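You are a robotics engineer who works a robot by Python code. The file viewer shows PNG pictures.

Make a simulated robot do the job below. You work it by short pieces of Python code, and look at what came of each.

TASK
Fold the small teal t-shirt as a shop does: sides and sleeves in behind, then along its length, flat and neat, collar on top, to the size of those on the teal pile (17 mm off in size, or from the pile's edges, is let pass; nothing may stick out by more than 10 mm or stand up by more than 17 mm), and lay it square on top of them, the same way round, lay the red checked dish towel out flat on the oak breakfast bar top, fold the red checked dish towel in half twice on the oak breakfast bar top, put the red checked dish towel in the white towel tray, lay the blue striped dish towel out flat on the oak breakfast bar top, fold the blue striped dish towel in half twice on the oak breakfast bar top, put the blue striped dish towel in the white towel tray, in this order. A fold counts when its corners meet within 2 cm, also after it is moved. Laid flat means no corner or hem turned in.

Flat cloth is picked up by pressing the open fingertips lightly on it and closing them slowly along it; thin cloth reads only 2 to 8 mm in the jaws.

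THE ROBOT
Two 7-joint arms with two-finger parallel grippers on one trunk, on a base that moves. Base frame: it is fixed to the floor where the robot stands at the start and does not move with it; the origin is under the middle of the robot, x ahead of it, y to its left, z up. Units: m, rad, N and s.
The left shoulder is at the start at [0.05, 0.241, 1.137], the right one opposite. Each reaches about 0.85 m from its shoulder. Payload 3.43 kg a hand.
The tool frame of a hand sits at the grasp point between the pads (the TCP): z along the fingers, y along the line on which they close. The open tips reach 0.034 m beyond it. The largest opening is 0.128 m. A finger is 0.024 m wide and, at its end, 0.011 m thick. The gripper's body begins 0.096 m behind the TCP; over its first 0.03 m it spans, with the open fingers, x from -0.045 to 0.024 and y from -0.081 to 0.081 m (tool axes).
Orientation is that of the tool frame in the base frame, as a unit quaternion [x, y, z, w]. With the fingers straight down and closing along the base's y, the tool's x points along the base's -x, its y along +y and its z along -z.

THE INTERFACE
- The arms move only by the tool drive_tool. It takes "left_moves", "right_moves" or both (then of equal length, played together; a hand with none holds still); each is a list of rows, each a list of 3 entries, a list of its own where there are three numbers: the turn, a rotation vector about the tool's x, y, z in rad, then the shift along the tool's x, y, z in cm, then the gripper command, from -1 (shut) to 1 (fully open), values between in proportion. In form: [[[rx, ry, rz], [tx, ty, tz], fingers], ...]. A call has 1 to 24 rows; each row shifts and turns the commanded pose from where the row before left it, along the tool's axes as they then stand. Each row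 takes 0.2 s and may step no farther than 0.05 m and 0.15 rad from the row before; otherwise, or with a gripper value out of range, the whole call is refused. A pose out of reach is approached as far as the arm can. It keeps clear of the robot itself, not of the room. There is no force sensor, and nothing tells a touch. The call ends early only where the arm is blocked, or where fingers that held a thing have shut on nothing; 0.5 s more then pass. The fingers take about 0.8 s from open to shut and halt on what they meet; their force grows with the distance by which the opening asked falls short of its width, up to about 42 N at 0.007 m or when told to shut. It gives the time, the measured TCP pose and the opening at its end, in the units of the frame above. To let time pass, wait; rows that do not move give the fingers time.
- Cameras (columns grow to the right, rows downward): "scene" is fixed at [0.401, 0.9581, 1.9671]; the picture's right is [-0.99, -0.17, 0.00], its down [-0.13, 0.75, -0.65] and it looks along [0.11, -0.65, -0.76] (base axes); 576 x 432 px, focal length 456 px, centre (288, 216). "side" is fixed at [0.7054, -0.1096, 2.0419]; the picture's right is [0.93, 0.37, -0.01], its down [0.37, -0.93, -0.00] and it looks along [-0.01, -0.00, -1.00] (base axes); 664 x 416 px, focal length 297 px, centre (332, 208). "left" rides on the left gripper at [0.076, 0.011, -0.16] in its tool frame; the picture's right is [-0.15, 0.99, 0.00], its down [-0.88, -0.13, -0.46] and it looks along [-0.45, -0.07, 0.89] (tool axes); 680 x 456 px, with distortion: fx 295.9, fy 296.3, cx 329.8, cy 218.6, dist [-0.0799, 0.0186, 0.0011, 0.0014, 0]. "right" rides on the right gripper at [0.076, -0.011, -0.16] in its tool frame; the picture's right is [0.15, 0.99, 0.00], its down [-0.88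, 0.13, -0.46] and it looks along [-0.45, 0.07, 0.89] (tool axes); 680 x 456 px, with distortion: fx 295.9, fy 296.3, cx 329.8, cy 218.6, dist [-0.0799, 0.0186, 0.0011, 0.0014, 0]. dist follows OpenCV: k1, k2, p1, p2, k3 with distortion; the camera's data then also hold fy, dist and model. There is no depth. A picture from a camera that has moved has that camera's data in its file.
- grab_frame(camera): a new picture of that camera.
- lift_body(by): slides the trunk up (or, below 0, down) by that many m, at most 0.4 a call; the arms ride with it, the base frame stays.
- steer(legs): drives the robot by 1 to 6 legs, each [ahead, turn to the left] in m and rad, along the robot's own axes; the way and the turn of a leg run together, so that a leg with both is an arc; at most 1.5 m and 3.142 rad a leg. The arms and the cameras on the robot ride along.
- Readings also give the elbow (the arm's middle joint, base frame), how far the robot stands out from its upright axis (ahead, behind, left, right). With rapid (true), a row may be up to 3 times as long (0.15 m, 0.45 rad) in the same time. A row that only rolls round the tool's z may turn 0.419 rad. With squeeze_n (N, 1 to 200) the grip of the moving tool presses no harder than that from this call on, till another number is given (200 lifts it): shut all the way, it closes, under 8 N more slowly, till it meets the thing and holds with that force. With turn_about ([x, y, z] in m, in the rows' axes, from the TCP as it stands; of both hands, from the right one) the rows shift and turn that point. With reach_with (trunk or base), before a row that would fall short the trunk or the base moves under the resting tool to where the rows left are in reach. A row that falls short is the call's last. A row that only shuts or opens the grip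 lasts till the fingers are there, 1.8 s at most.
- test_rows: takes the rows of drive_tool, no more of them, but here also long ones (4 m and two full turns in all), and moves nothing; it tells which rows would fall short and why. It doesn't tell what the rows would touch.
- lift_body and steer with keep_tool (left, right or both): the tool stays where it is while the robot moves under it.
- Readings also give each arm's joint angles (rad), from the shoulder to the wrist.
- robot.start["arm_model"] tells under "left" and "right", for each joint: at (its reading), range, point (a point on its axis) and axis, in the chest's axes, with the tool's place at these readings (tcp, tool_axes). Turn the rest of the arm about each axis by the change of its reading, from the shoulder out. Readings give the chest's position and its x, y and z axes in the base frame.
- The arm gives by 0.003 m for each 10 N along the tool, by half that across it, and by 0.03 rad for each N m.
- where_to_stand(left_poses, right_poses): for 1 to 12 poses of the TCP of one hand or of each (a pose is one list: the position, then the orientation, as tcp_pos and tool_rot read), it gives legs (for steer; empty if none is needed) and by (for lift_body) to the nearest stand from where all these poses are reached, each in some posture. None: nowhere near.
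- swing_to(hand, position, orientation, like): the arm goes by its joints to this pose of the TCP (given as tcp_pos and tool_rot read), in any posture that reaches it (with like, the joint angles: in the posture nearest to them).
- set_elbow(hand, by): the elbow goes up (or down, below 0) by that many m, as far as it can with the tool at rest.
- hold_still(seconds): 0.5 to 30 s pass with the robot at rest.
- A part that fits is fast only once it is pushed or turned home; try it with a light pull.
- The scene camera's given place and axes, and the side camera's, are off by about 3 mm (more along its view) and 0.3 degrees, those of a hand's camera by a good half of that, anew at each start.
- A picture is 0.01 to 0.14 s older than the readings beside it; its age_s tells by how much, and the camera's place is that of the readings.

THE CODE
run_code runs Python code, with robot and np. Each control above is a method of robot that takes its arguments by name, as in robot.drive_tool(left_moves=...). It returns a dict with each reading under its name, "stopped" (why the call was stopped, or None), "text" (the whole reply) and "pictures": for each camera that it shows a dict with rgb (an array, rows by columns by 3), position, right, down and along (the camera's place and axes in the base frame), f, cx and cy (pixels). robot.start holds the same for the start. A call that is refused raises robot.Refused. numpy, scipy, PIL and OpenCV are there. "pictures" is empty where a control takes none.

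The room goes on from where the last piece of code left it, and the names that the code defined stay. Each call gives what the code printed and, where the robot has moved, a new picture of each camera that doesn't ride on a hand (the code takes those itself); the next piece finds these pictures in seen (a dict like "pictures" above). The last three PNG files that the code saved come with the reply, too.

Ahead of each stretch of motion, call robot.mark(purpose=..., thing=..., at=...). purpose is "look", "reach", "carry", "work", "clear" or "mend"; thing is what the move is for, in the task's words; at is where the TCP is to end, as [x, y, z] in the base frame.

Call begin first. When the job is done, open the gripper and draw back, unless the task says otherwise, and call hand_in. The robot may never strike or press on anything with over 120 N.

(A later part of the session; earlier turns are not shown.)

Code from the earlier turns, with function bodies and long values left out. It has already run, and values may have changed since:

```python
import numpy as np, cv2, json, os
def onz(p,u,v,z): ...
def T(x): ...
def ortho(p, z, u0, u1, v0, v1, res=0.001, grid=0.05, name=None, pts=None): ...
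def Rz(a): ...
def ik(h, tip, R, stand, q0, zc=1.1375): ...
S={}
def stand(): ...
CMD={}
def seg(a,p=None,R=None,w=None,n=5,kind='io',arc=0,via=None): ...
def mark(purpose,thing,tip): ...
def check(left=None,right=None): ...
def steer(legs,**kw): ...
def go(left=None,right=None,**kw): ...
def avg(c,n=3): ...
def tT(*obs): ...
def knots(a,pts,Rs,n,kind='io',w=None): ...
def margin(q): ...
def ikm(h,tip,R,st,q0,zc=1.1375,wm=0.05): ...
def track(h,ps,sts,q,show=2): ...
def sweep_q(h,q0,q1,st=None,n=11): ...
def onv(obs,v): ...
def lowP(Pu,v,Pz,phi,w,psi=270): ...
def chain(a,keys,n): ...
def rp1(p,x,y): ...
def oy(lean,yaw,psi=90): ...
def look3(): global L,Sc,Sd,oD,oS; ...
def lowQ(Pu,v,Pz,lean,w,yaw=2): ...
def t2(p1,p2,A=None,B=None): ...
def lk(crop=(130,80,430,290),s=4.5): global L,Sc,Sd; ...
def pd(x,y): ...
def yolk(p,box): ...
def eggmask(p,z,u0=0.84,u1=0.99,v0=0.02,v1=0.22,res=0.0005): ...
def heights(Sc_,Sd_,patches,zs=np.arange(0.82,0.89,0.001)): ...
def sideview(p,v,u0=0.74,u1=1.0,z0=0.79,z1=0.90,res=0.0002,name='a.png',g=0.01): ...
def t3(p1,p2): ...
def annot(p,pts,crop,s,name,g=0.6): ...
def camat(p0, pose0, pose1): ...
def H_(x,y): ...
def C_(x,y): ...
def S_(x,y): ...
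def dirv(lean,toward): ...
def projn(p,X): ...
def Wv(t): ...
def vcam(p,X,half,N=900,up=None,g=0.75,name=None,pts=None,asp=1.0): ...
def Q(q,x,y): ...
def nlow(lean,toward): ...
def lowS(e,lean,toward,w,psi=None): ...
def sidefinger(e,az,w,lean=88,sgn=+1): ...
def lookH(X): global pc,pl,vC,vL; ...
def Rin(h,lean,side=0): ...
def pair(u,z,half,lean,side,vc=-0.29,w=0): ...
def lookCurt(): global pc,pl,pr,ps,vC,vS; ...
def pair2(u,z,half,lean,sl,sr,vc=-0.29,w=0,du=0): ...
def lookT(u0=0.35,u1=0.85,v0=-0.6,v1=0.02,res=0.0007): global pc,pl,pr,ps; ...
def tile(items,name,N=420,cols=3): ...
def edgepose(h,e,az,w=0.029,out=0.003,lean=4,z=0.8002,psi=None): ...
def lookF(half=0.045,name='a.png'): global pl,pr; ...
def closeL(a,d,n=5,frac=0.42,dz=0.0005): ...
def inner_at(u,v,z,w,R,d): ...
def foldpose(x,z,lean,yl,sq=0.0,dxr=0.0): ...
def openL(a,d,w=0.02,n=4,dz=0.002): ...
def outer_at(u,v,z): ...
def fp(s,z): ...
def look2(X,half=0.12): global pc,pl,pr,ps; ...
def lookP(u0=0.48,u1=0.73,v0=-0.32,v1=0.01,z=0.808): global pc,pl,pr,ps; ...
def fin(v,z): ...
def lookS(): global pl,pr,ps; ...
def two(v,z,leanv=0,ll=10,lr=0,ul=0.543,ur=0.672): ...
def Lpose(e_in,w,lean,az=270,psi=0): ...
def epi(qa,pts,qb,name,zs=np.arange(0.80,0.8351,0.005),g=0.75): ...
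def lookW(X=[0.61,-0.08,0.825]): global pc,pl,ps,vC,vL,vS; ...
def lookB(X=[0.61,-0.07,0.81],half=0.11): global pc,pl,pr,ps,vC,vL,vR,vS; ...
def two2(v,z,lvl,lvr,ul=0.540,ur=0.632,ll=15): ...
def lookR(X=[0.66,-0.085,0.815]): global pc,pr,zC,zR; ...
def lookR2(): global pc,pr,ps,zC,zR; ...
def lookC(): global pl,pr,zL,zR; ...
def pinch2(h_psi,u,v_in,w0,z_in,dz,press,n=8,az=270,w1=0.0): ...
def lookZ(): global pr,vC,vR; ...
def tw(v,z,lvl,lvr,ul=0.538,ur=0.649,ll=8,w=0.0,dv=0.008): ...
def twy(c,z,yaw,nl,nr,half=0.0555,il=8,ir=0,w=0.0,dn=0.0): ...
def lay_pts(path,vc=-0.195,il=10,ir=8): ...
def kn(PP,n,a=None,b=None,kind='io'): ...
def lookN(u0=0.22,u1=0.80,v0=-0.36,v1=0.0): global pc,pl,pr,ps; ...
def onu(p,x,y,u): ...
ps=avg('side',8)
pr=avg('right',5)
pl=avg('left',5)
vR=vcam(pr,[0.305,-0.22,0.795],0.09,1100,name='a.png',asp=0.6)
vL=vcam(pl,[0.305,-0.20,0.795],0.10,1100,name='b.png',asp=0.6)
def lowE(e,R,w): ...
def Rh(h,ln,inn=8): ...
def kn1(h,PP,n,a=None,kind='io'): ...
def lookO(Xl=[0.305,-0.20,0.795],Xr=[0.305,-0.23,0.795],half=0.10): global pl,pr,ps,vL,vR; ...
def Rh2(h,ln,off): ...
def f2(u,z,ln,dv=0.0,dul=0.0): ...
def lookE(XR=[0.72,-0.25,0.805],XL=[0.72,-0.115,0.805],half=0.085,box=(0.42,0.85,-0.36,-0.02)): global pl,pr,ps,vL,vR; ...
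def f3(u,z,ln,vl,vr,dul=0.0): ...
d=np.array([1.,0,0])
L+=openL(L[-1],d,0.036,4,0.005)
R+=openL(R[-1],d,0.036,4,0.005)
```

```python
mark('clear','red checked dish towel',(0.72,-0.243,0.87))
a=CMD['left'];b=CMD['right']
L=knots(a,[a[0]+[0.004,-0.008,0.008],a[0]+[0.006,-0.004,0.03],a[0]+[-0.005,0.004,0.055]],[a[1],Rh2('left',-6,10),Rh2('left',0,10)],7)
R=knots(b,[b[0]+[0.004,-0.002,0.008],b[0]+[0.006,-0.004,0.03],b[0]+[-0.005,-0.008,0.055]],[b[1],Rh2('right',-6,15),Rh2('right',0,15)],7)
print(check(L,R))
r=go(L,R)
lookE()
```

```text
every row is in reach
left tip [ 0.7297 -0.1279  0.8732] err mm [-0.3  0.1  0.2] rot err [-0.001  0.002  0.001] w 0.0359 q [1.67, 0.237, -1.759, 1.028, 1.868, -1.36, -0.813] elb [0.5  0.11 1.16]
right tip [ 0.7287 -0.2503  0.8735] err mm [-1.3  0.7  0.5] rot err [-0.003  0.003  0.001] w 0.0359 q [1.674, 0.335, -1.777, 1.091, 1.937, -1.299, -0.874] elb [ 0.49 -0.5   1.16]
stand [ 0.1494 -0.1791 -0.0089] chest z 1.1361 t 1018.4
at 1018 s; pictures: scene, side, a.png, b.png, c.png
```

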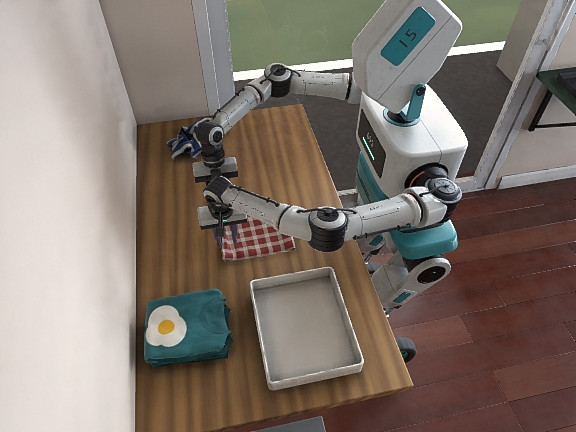

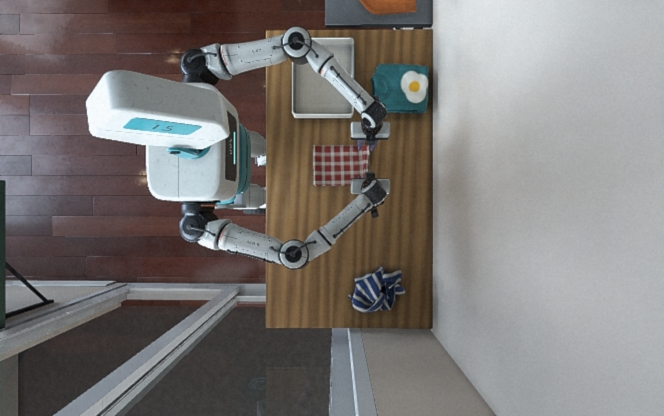

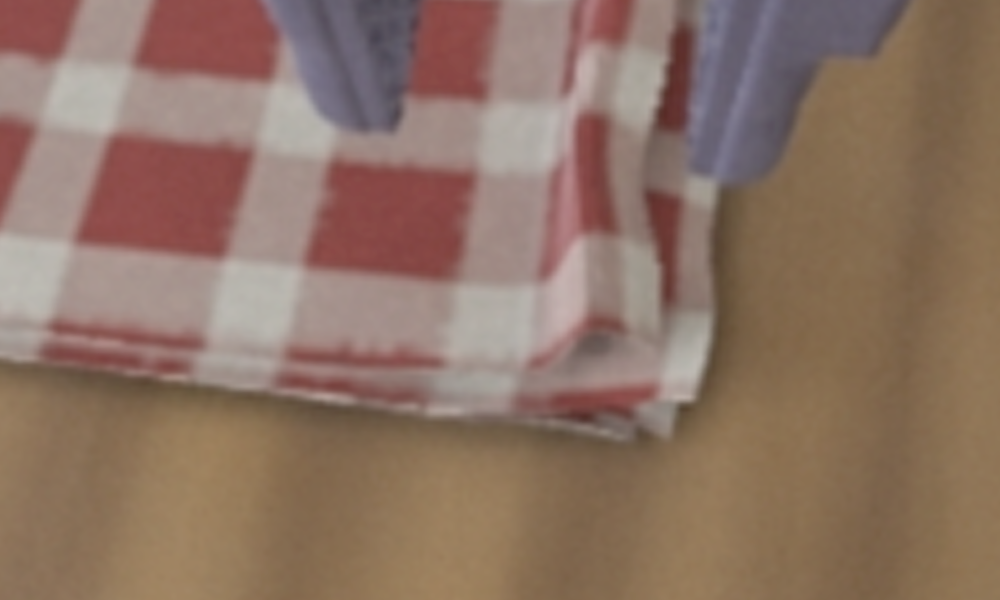

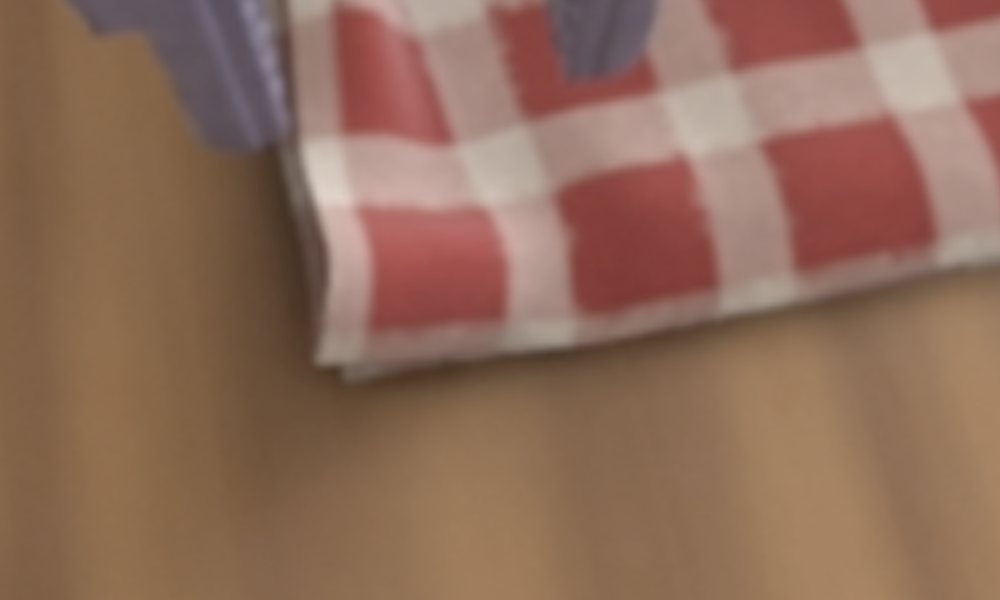

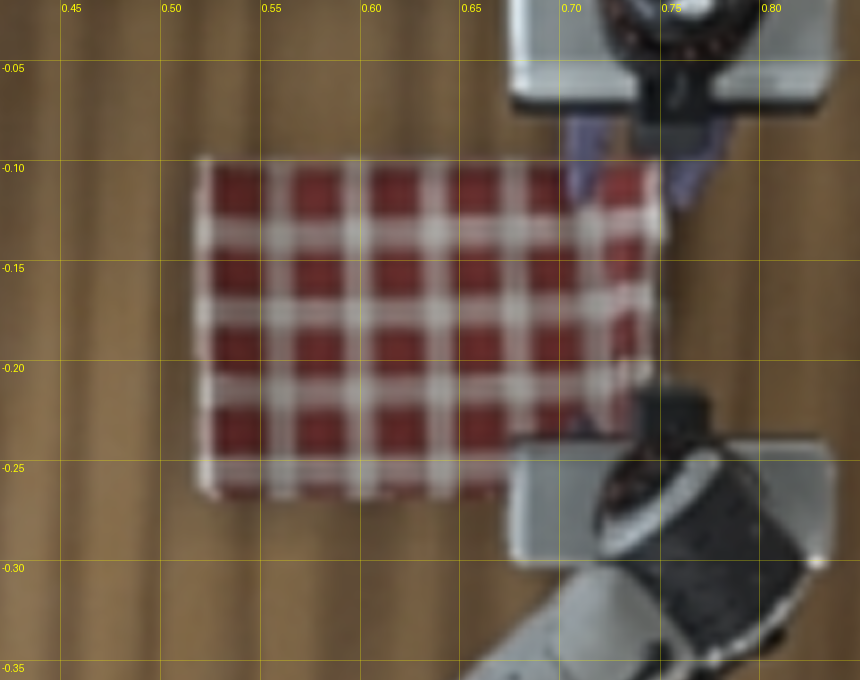

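```python
cs=[T(onz(vR,634,440,0.802)),T(onz(vR,672,437,0.804)),T(onz(vR,697,400,0.808)),T(onz(vR,660,345,0.809))]
for c in cs: print(c.round(4))
print(max(np.linalg.norm(a-b) for a in cs for b in cs))
print('crease',T(onz(vL,343,380,0.804)).round(4),T(onz(vL,317,362,0.811)).round(4))
pc=avg('scene',8)
vcam(pc,[0.6,0.1,0.82],0.26,1000,name='a.png',asp=0.8,g=0.7)
ortho(ps,0.803,0.35,0.85,-0.32,0.38,res=0.0008,name='b.png');
```

```text
[ 0.7458 -0.2705  0.802 ]
[ 0.7518 -0.2698  0.804 ]
[ 0.7548 -0.2644  0.808 ]
[ 0.7477 -0.256   0.809 ]
0.016196534279510705
crease [ 0.7487 -0.107   0.804 ] [ 0.752  -0.1084  0.811 ]
at 1018 s; pictures: a.png, b.png
```

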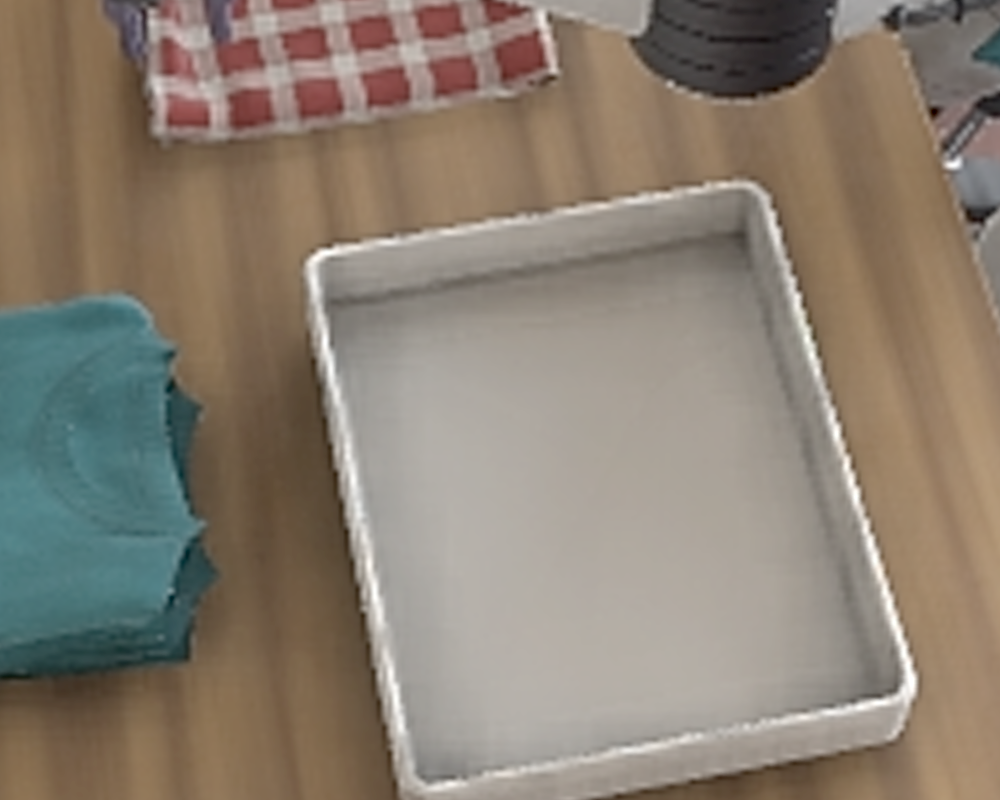

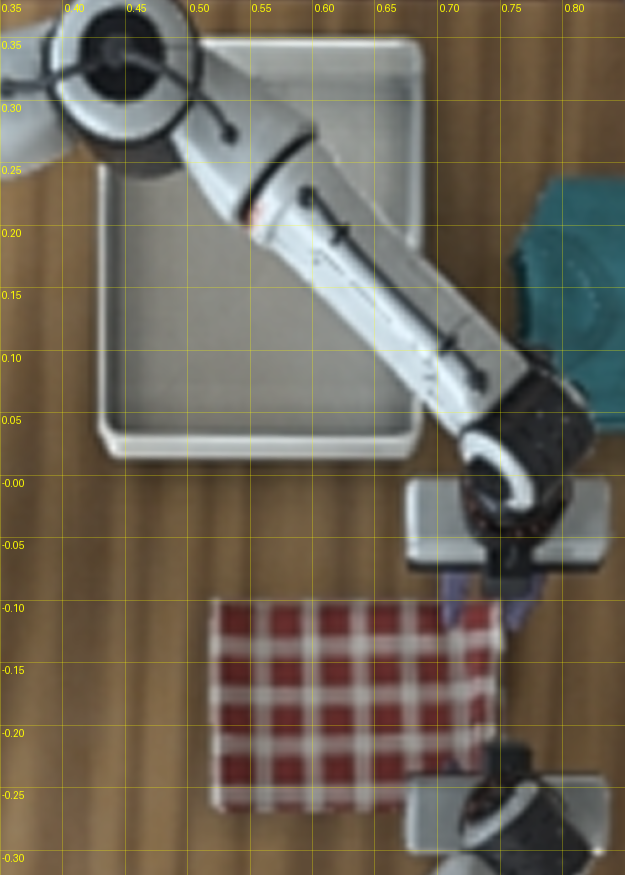

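```python
def tray2(c,z,ln,yaw=90,half=0.061,off=3,w=0.0):
    """both hands on the fold end; yaw 0: as picked up (fingers lean to +u), yaw 90: lean to +v"""
    Y=Rz(np.radians(yaw))
    return [(np.array([c[0],c[1],z])+Y@np.array([0,sg*half,0]),Y@Rh2(h,ln,off),w) for h,sg in (('left',1),('right',-1))]
qL=np.array(S['left_joint angles']);qR=np.array(S['right_joint angles'])
path=[((0.56,0.27),1.04,50),((0.56,0.2),0.95,45),((0.56,0.14),0.87,35),((0.56,0.085),0.815,22)]
for stn in ((0.13,-0.18,0.2),(0.10,-0.18,0.35),(0.08,-0.18,0.5),(0.05,-0.18,0.65),(0.12,-0.08,0.2),(0.12,0.0,0.2),(0.14,0.05,0.0),(0.14,0.12,0.0),(0.10,-0.08,0.35)):
    o=[];ql,qr=qL.copy(),qR.copy()
    for c,z,ln in path:
        P_=tray2(c,z,ln)
        ql,e1,_=ik('left',P_[0][0],P_[0][1],stn,ql);qr,e2,_=ik('right',P_[1][0],P_[1][1],stn,qr)
        o.append((round(e1*1000),round(e2*1000),round(qr[1],2),round(qr[3],2),round(ql[3],2)))
    print(stn,o)
```

```text
(0.13, -0.18, 0.2) [(0, 15, np.float64(-0.38), np.float64(0.55), np.float64(2.01)), (0, 0, np.float64(-0.23), np.float64(0.75), np.float64(2.02)), (0, 0, np.float64(-0.14), np.float64(0.89), np.float64(1.99)), (0, 0, np.float64(-0.16), np.float64(0.88), np.float64(1.97))]
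(0.1, -0.18, 0.35) [(0, 1, np.float64(-0.38), np.float64(0.22), np.float64(1.72)), (0, 0, np.float64(0.0), np.float64(0.88), np.float64(1.74)), (0, 0, np.float64(0.09), np.float64(1.0), np.float64(1.71)), (0, 0, np.float64(0.07), np.float64(0.99), np.float64(1.69))]
(0.08, -0.18, 0.5) [(0, 0, np.float64(-0.0), np.float64(0.66), np.float64(1.45)), (0, 0, np.float64(0.26), np.float64(1.06), np.float64(1.47)), (0, 0, np.float64(0.34), np.float64(1.16), np.float64(1.45)), (0, 0, np.float64(0.33), np.float64(1.15), np.float64(1.43))]
(0.05, -0.18, 0.65) [(0, 0, np.float64(0.27), np.float64(0.83), np.float64(1.06)), (0, 0, np.float64(0.5), np.float64(1.16), np.float64(1.09)), (0, 0, np.float64(0.58), np.float64(1.25), np.float64(1.06)), (0, 0, np.float64(0.57), np.float64(1.24), np.float64(1.04))]
(0.12, -0.08, 0.2) [(0, 0, np.float64(-0.07), np.float64(0.93), np.float64(1.91)), (0, 0, np.float64(0.15), np.float64(1.21), np.float64(1.86)), (0, 0, np.float64(0.22), np.float64(1.29), np.float64(1.81)), (0, 0, np.float64(0.22), np.float64(1.27), np.float64(1.79))]
(0.12, 0.0, 0.2) [(0, 0, np.float64(0.21), np.float64(1.27), np.float64(1.78)), (0, 0, np.float64(0.4), np.float64(1.47), np.float64(1.69)), (0, 0, np.float64(0.47), np.float64(1.51), np.float64(1.62)), (0, 0, np.float64(0.47), np.float64(1.5), np.float64(1.6))]
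(0.14, 0.05, 0.0) [(0, 0, np.float64(0.08), np.float64(1.25), np.float64(1.93)), (0, 0, np.float64(0.27), np.float64(1.42), np.float64(1.81)), (0, 0, np.float64(0.34), np.float64(1.46), np.float64(1.72)), (0, 0, np.float64(0.34), np.float64(1.45), np.float64(1.7))]
(0.14, 0.12, 0.0) [(0, 0, np.float64(0.29), np.float64(1.42), np.float64(1.73)), (0, 0, np.float64(0.46), np.float64(1.55), np.float64(1.57)), (0, 0, np.float64(0.53), np.float64(1.57), np.float64(1.47)), (0, 0, np.float64(0.53), np.float64(1.55), np.float64(1.44))]
(0.1, -0.08, 0.35) [(0, 0, np.float64(0.17), np.float64(1.09), np.float64(1.67)), (0, 0, np.float64(0.37), np.float64(1.34), np.float64(1.63)), (0, 0, np.float64(0.44), np.float64(1.4), np.float64(1.57)), (0, 0, np.float64(0.43), np.float64(1.39), np.float64(1.55))]
at 1018 s; pictures: none, as the robot has not moved
```

```python
print({k:v for k,v in S.items() if 'stand' in k or 'out' in k})
def Lp(h,u_far,v,w,ln,z,off=3):
    R=Rh2(h,ln,off); y=R[:,1]*np.sign(R[0,1])
    return (np.array([u_far,v,z])-y*w/2,R,w)
mark('reach','red checked dish towel',(0.552,-0.25,0.805))
PP=[[Lp('left',0.64,-0.128,0.043,3,0.865),Lp('right',0.64,-0.25,0.043,3,0.865,8)],[Lp('left',0.553,-0.128,0.046,6,0.826),Lp('right',0.553,-0.25,0.046,6,0.826)]]
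L,R=kn(PP,9)
print(check(L,R))
r=go(L,R)
vR0=vR;vL0=vL
lookE(XR=[0.55,-0.25,0.805],XL=[0.55,-0.125,0.805])
vF=vcam(pr,[0.735,-0.255,0.805],0.05,1000,name='c.png',asp=0.6)
```

```text
{'stands out': [0.65, 0.28, 0.36, 0.39], "left joints allow a turn about the tool's z of": [2.094, -4.014], "right joints allow a turn about the tool's z of": [4.189, -2.094], 'right hand out of reach, approached as far as the arm can': 'row 14 (row 14: joint 1, 2 at its end (1 is at the shoulder); short by 0.004 m and 0.017 rad)'}
every row is in reach
left tip [ 0.5292 -0.1279  0.8237] err mm [-0.9  0.1  0.1] rot err [-0.     0.004  0.002] w 0.0439 q [1.78, 0.417, -1.943, 2.039, 1.508, -1.182, 0.045] elb [0.48 0.17 1.19]
right tip [ 0.5292 -0.2501  0.8243] err mm [-0.9 -0.1  0.7] rot err [-0.001  0.004  0.004] w 0.046 q [1.801, 0.469, -1.969, 2.068, 1.51, -1.168, 0.01] elb [ 0.48 -0.55  1.2 ]
stand [ 0.1494 -0.1792 -0.0089] chest z 1.1377 t 1020.8
at 1021 s; pictures: scene, side, a.png, b.png, c.png
```

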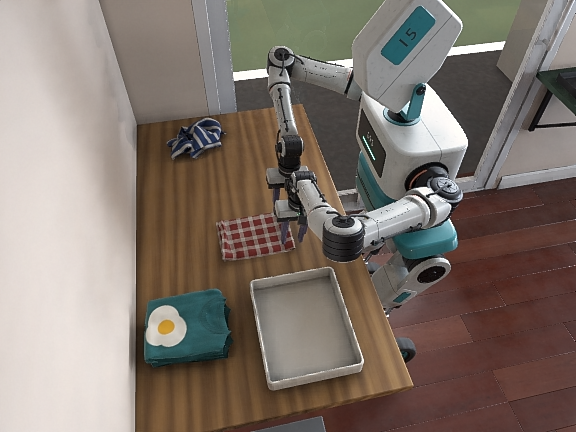

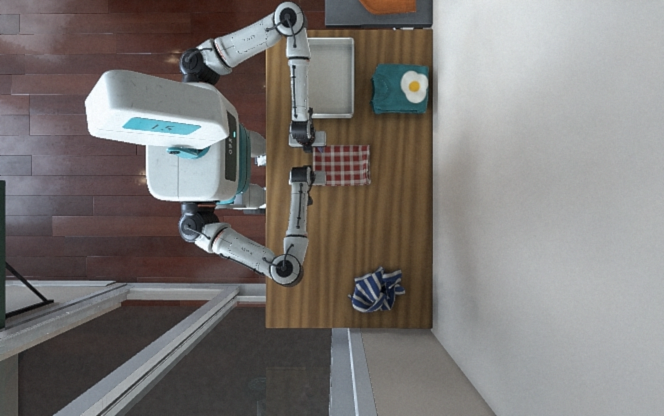

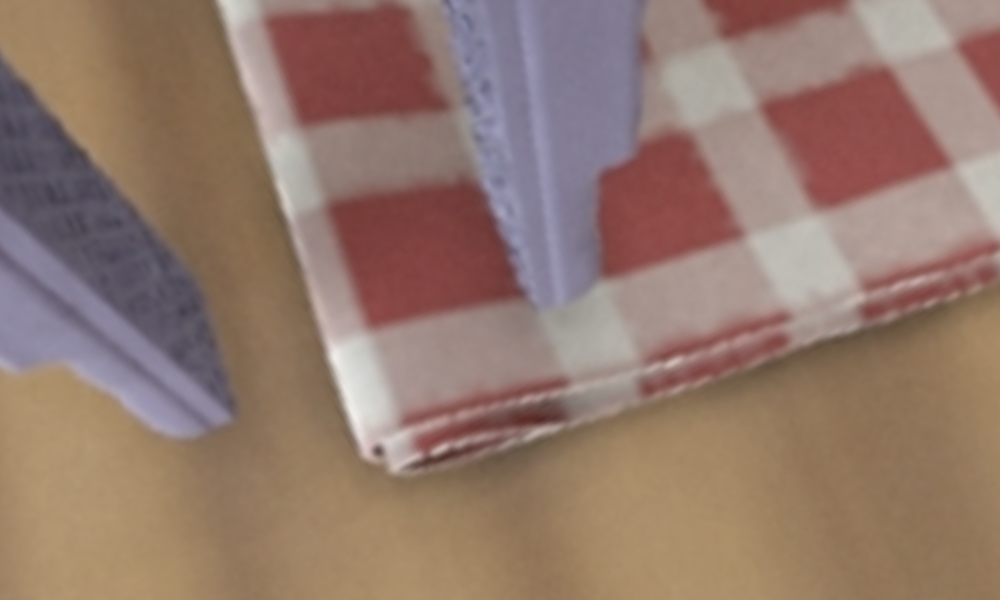

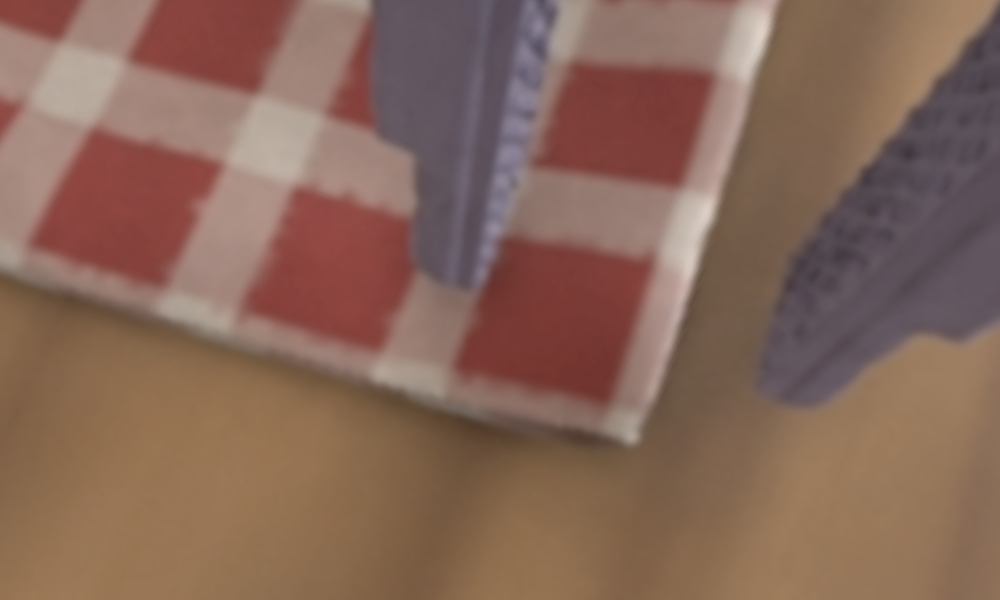

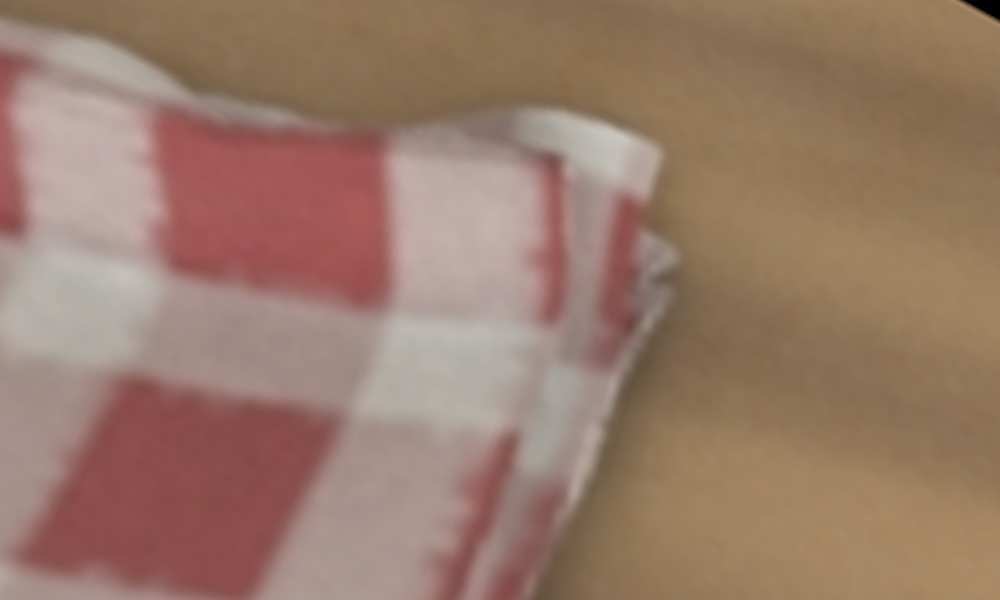

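```python
c3=tT(Q(vR0,697,400),Q(vF,662,152));c2=tT(Q(vR0,672,437),Q(vF,679,262));c1=tT(Q(vR0,634,440),Q(vF,672,297));print(c1,c2,c3)
print('c4 cand',tT(Q(vR0,660,345),Q(vF,575,185)),tT(Q(vR0,660,345),Q(vF,560,160)),'hump',tT(Q(vR0,598,332),Q(vF,560,160)))
for x,y in ((362,452),(322,340),(270,170)): print('R fold',T(onz(vR,x,y,0.807)).round(4))
for x,y in ((637,440),(690,290),(750,80)): print('L fold',T(onz(vL,x,y,0.807)).round(4))
print('R edge',T(onz(vR,585,392,0.807)).round(4),T(onz(vR,600,422,0.802)).round(4),'L edge',T(onz(vL,410,392,0.807)).round(4))
```

```text
(array([ 0.7458, -0.2698,  0.8009]), [0.0002, 0.0002]) (array([ 0.7519, -0.2683,  0.8003]), [0.0001, 0.0001]) (array([ 0.7547, -0.2656,  0.8117]), [0.0005, 0.0005])
c4 cand (array([ 0.7476, -0.2579,  0.8114]), [0.0006, 0.0006]) (array([ 0.7477, -0.2574,  0.8134]), [0.0008, 0.0008]) hump (array([ 0.7376, -0.261 ,  0.8222]), [0.0009, 0.0009])
R fold [ 0.5204 -0.2691  0.807 ]
R fold [ 0.5194 -0.2484  0.807 ]
R fold [ 0.5192 -0.2145  0.807 ]
L fold [ 0.5208 -0.1083  0.807 ]
L fold [ 0.52   -0.1364  0.807 ]
L fold [ 0.5211 -0.1798  0.807 ]
R edge [ 0.5578 -0.2708  0.807 ] [ 0.5592 -0.2749  0.802 ] L edge [ 0.5583 -0.1039  0.807 ]
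at 1021 s; pictures: none, as the robot has not moved
```

```python
def pinchF(h,u_far,v,w0=0.044,zf=0.8050,zt=0.8001,n=8,lmax=14,off=3):
    out=[]
    for w in np.linspace(w0,0,n+1):
        we=max(w,0.007);ln=min(lmax,np.degrees(np.arcsin((zf-zt)/(we+0.009))))
        p,R,_=Lp(h,u_far,v,we,ln,zf,off);out.append((p,R,float(w)))
    return out
pL=pinchF('left',0.553,-0.130);pR=pinchF('right',0.553,-0.248)
L=seg(CMD['left'],*pL[0],n=4);R=seg(CMD['right'],*pR[0],n=4)
L+=pL[1:5];R+=pR[1:5]
r=go(L,R)
lookE(XR=[0.55,-0.25,0.81],XL=[0.55,-0.125,0.81],half=0.07)
```

```text
left tip [ 0.5397 -0.13    0.8039] err mm [-2.4 -0.   0.7] rot err [0.005 0.006 0.001] w 0.0222 q [1.745, 0.393, -1.977, 2.026, 1.405, -1.159, 0.094] elb [0.49 0.16 1.18]
right tip [ 0.5419 -0.2481  0.804 ] err mm [-0.3 -0.1  0.7] rot err [-0.004  0.001  0.004] w 0.0198 q [1.778, 0.44, -2.019, 2.058, 1.4, -1.124, 0.066] elb [ 0.48 -0.54  1.19]
stand [ 0.1494 -0.1791 -0.0089] chest z 1.1366 t 1023.9
at 1024 s; pictures: scene, side, a.png, b.png, c.png
```

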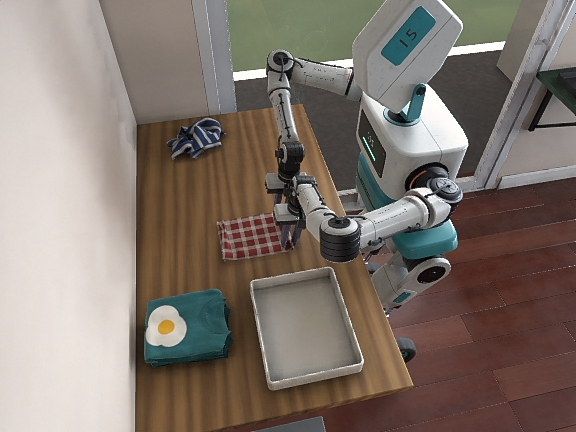

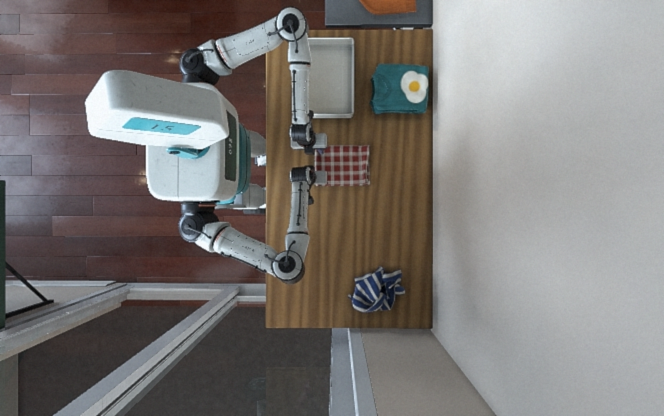

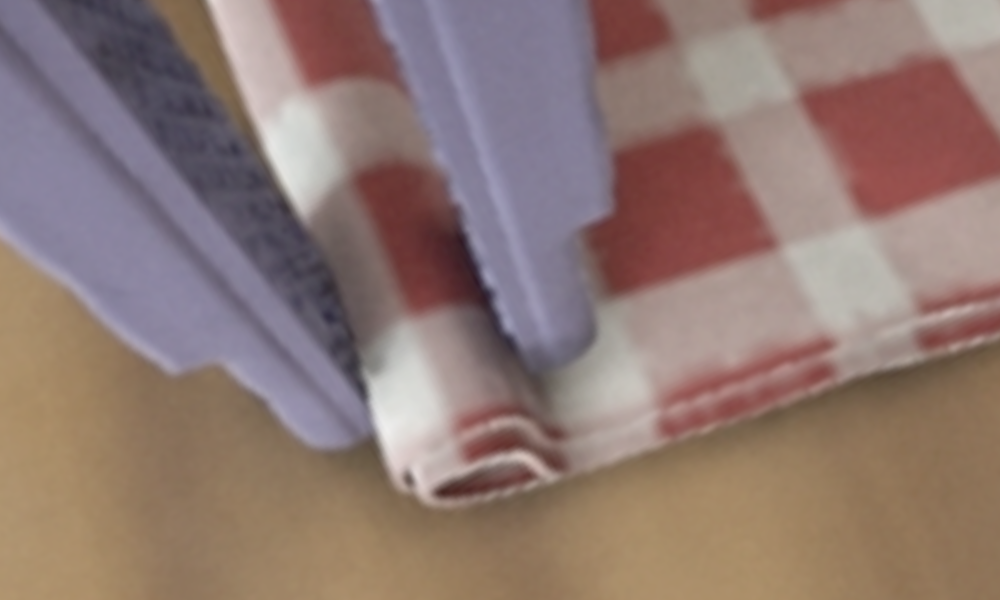

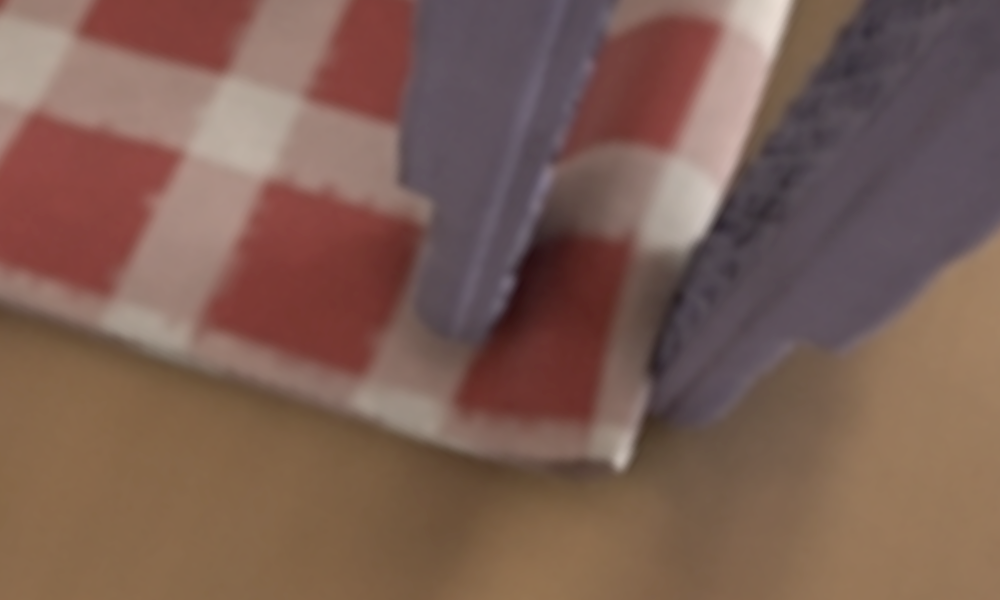

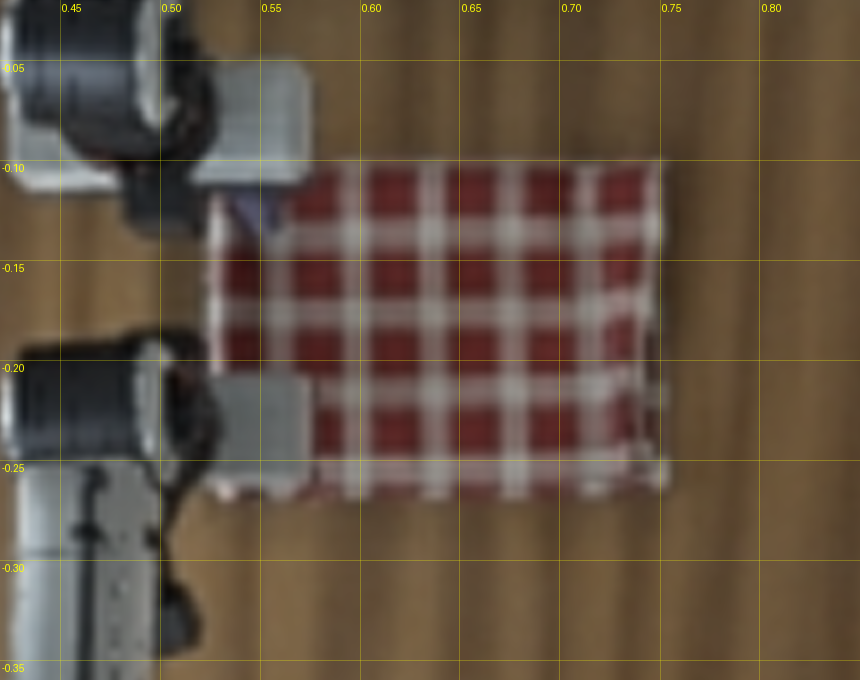

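```python
L=pL[5:]+[pL[-1]];R=pR[5:]+[pR[-1]]
r=go(L,R)
print(r['left_gripper_width'],r['right_gripper_width'])
mark('carry','red checked dish towel',(0.62,0.08,0.815))
def tr(c,z,ln,yaw=0,w=0.0,half=0.059): return tray2(c,z,ln,yaw,half,3,w)
if min(r['left_gripper_width'],r['right_gripper_width'])>0.003:
    L,R=kn([tr((0.556,-0.189),0.835,22)],4)
    r=go(L,R)
lookE(XR=[0.56,-0.25,0.82],XL=[0.56,-0.125,0.82],half=0.07)
```

```text
left tip [ 0.5485 -0.1301  0.8053] err mm [-1.1 -0.1  1.1] rot err [ 0.002 -0.     0.002] w 0.0087 q [1.761, 0.38, -2.014, 2.075, 1.279, -1.148, 0.199] elb [0.49 0.16 1.19]
right tip [ 0.5496 -0.2478  0.805 ] err mm [-0.1  0.2  0.8] rot err [ 0.002 -0.     0.001] w 0.0123 q [1.78, 0.436, -2.042, 2.108, 1.269, -1.121, 0.168] elb [ 0.48 -0.54  1.19]
stand [ 0.1494 -0.1791 -0.0089] chest z 1.1391 t 1025.7
0.0087 0.0123
left tip [ 0.555  -0.1302  0.8348] err mm [-1.  -0.2 -0.2] rot err [-0.004  0.002  0.   ] w 0.0053 q [1.819, 0.382, -2.002, 2.187, 1.155, -1.211, 0.335] elb [0.49 0.16 1.2 ]
right tip [ 0.5558 -0.2474  0.8354] err mm [-0.2  0.6  0.4] rot err [ 0.001 -0.001  0.005] w 0.0123 q [1.836, 0.438, -2.028, 2.218, 1.145, -1.192, 0.304] elb [ 0.48 -0.54  1.21]
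stand [ 0.1494 -0.1792 -0.0089] chest z 1.1391 t 1026.9
at 1027 s; pictures: scene, side, a.png, b.png, c.png
```

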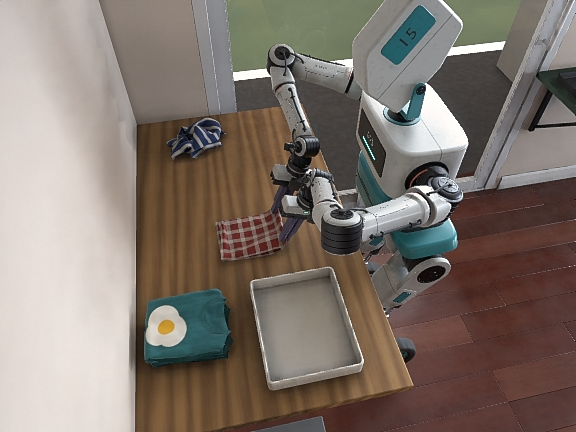

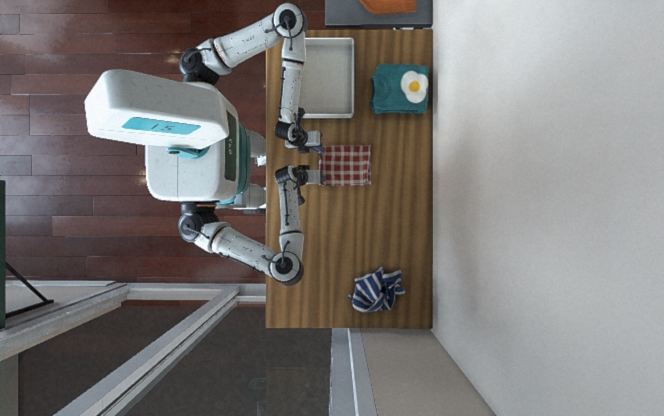

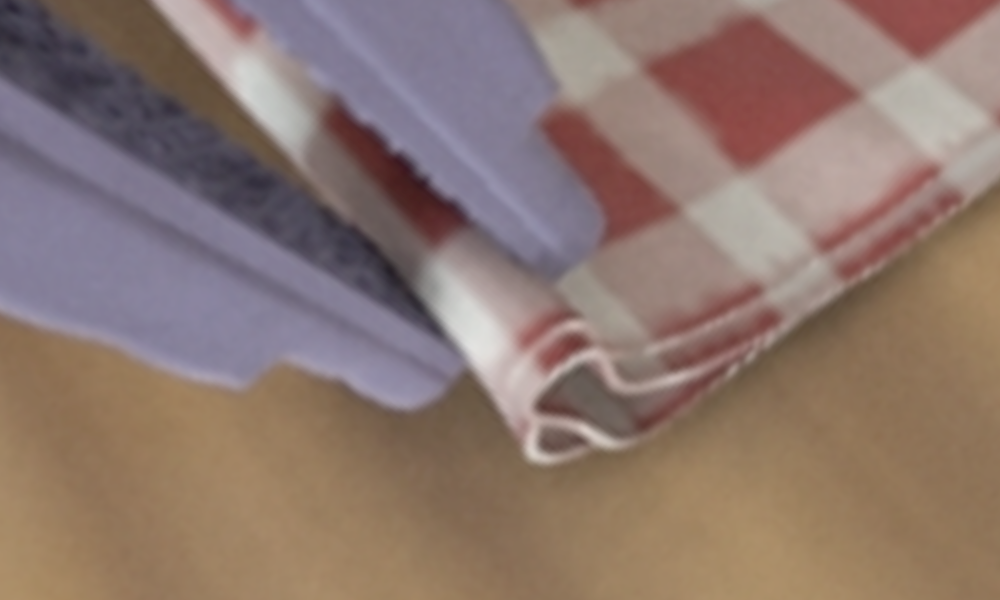

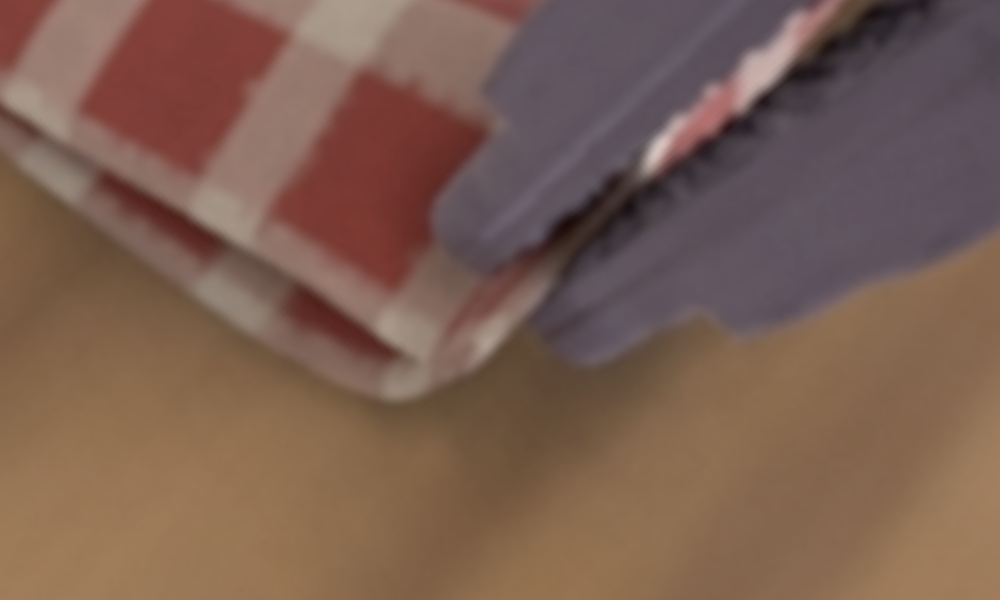

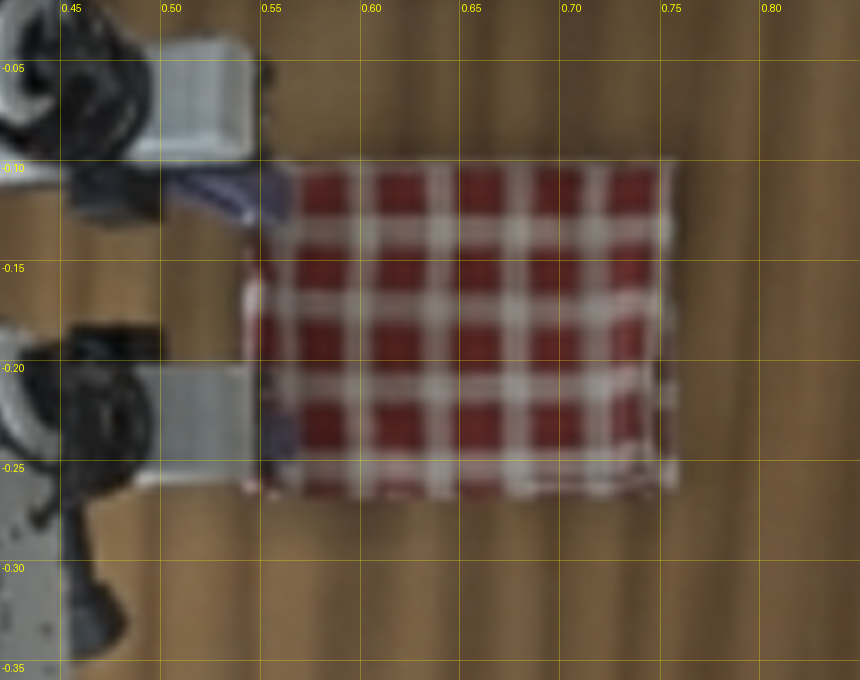

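```python
mark('mend','red checked dish towel',(0.56,-0.13,0.84))
L,R=kn([tr((0.564,-0.189),0.852,28)],3)
a=L[-1];y=a[1][:,1]*np.sign(a[1][0,1])
L+=[(a[0]-y*0.008,a[1],0.016),(a[0]-y*0.016-a[1][:,2]*0.008,a[1],0.036)]
Rl=Rh2('left',55,20)
L+=kn1('left',[lowE((0.505,-0.145,0.828),Rh2('left',42,12),0.048),lowE((0.512,-0.178,0.813),Rl,0.052)],7,a=L[-1])
print(check(L,R))
r=go(L,R)
lookE(XR=[0.56,-0.25,0.83],XL=[0.56,-0.16,0.82],half=0.08)
```

```text
left hand would fall short: row 12 (row 12: the arm would meet the robot's body; short by 0.005 m and 0.035 rad; the last pose is in reach with the trunk moved by -0.3 m; with reach_with the robot looks for a place from which the rows are in reach)
Traceback (most recent call last):
  File "code417", line 8, in <module>
    r=go(L,R)
  File "code45", line 14, in go
    return _go(out.get('left'),out.get('right'),**kw)
  File "code16", line 14, in go
    if 'every row is in reach' not in t: raise RuntimeError('not run: '+t)
                                         ^^^^^^^^^^^^^^^^^^^^^^^^^^^^^^^^^
RuntimeError: not run: left hand would fall short: row 12 (row 12: the arm would meet the robot's body; short by 0.005 m and 0.035 rad; the last pose is in reach with the trunk moved by -0.3 m; with reach_with the robot looks for a place from which the rows are in reach)
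at 1027 s; pictures: scene, side
```

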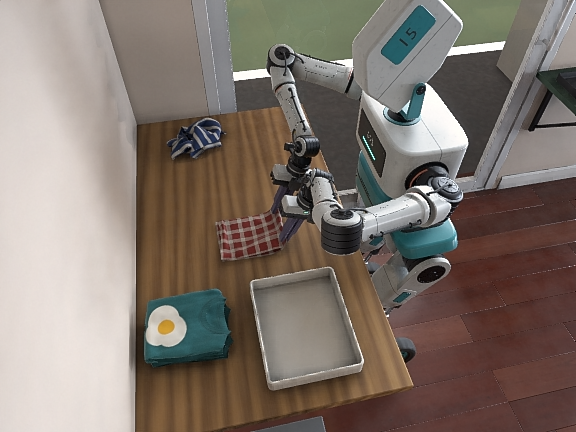

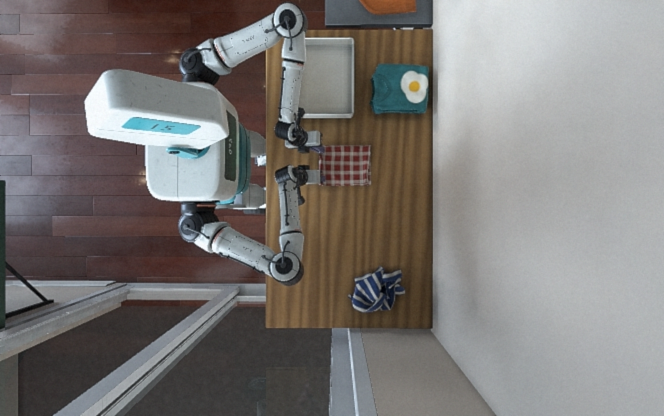

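```python
r=steer([[-0.09,0]],keep_tool='both');print(stand())
L,R=kn([tr((0.564,-0.189),0.852,28)],3)
a=L[-1];y=a[1][:,1]*np.sign(a[1][0,1])
L+=[(a[0]-y*0.008,a[1],0.016),(a[0]-y*0.016-a[1][:,2]*0.008,a[1],0.036)]
L+=kn1('left',[lowE((0.505,-0.145,0.828),Rh2('left',42,12),0.048),lowE((0.512,-0.178,0.813),Rl,0.052)],7,a=L[-1])
print(check(L,R))
r=go(L,R)
lookE(XR=[0.56,-0.25,0.83],XL=[0.56,-0.16,0.82],half=0.08)
```

```text
[ 0.0551 -0.1826 -0.0029]
every row is in reach
left tip [ 0.5266 -0.1781  0.8341] err mm [-0.3 -0.1 -0.2] rot err [-0.003 -0.001 -0.004] w 0.0515 q [1.564, 0.396, -2.199, 2.236, 0.07, -1.288, 0.63] elb [0.4  0.17 1.12]
right tip [ 0.5639 -0.2481  0.8519] err mm [-0.1 -0.1 -0.1] rot err [ 0.002  0.002 -0.001] w 0.0123 q [1.838, 0.435, -2.026, 1.969, 1.138, -1.11, 0.101] elb [ 0.39 -0.53  1.21]
stand [ 0.055  -0.1826 -0.0029] chest z 1.1384 t 1032.3
at 1032 s; pictures: scene, side, a.png, b.png, c.png
```

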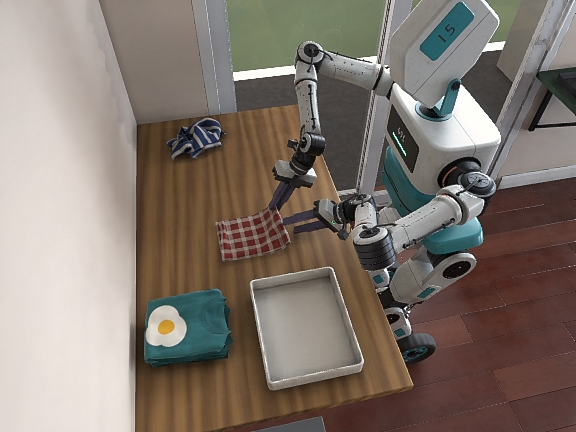

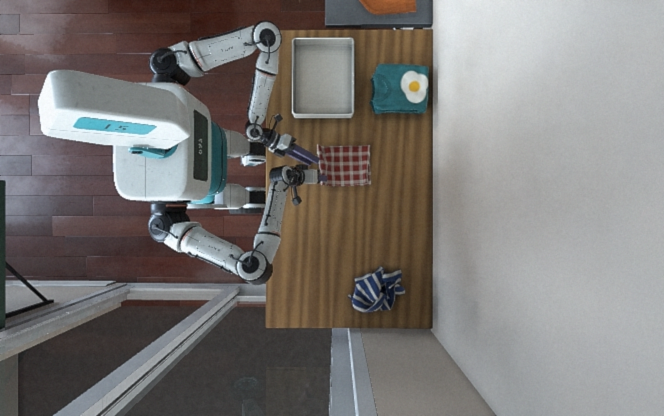

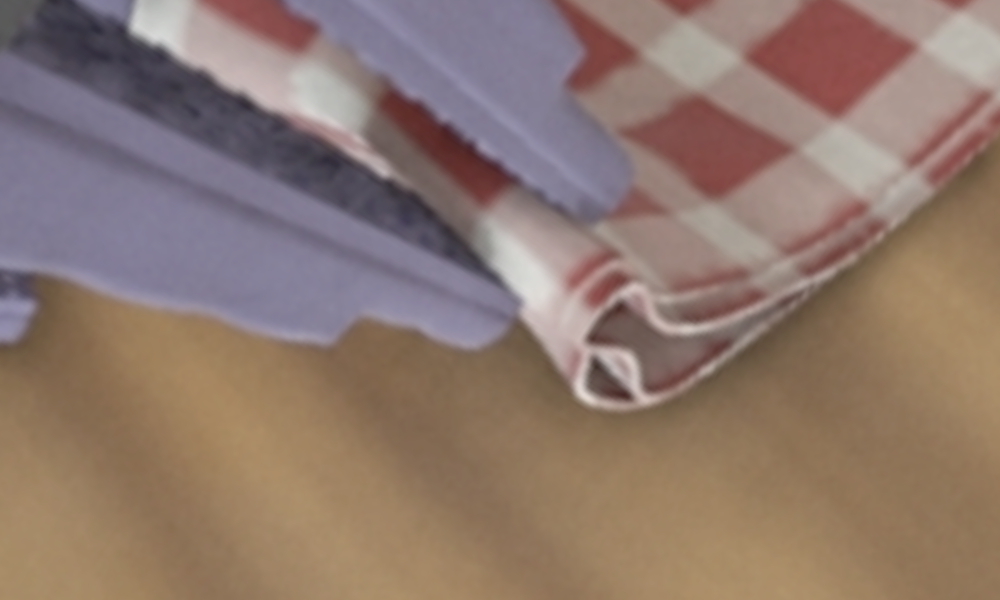

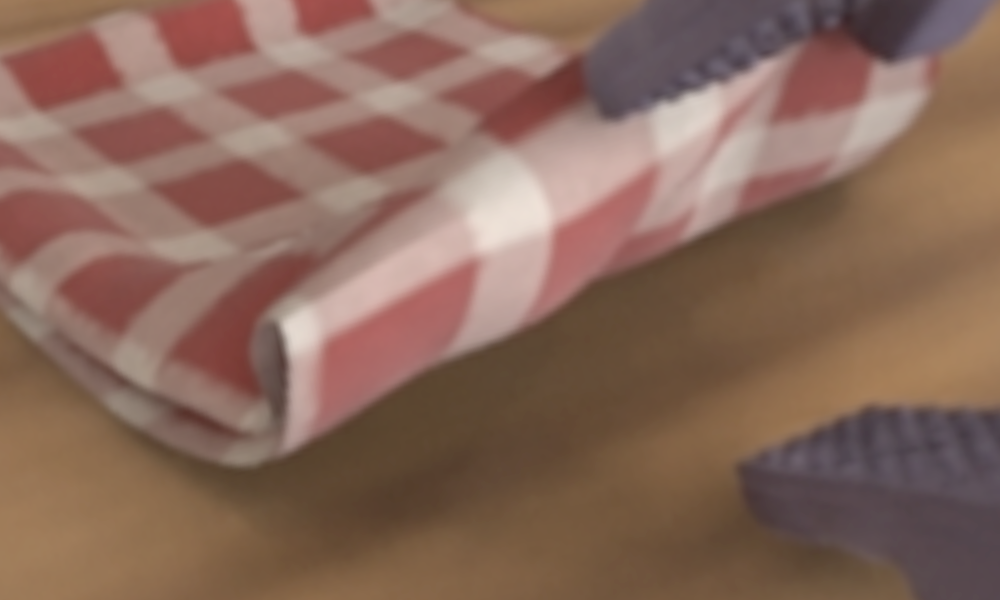

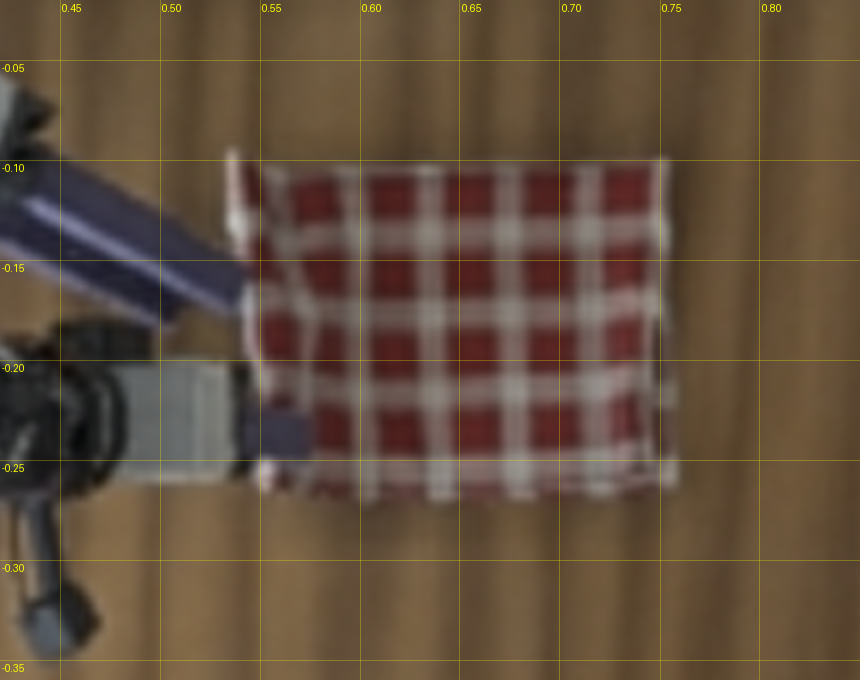

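```python
Rl=Rh2('left',52,18)
L=kn1('left',[lowE((0.55,-0.18,0.8125),Rl,0.052),lowE((0.576,-0.172,0.8135),Rh2('left',52,15),0.05),lowE((0.576,-0.15,0.818),Rh2('left',50,9),0.045),lowE((0.570,-0.131,0.826),Rh2('left',48,3),0.036)],12)
print(check(L,None))
r=go(L,None)
lookE(XR=[0.56,-0.25,0.83],XL=[0.58,-0.13,0.825],half=0.08)
```

```text
every row is in reach
left tip [ 0.5835 -0.1309  0.8393] err mm [ 1.4  0.1 -0.1] rot err [-0.001 -0.002  0.001] w 0.0365 q [1.712, 0.319, -2.131, 2.054, 0.564, -1.299, 0.503] elb [0.41 0.14 1.17]
right tip [ 0.5639 -0.2481  0.8519] err mm [-0.1 -0.1 -0.1] rot err [ 0.002  0.002 -0.001] w 0.0123 q [1.838, 0.435, -2.026, 1.969, 1.138, -1.11, 0.101] elb [ 0.39 -0.53  1.21]
stand [ 0.055  -0.1826 -0.0029] chest z 1.1382 t 1035.9
at 1036 s; pictures: scene, side, a.png, b.png, c.png
```

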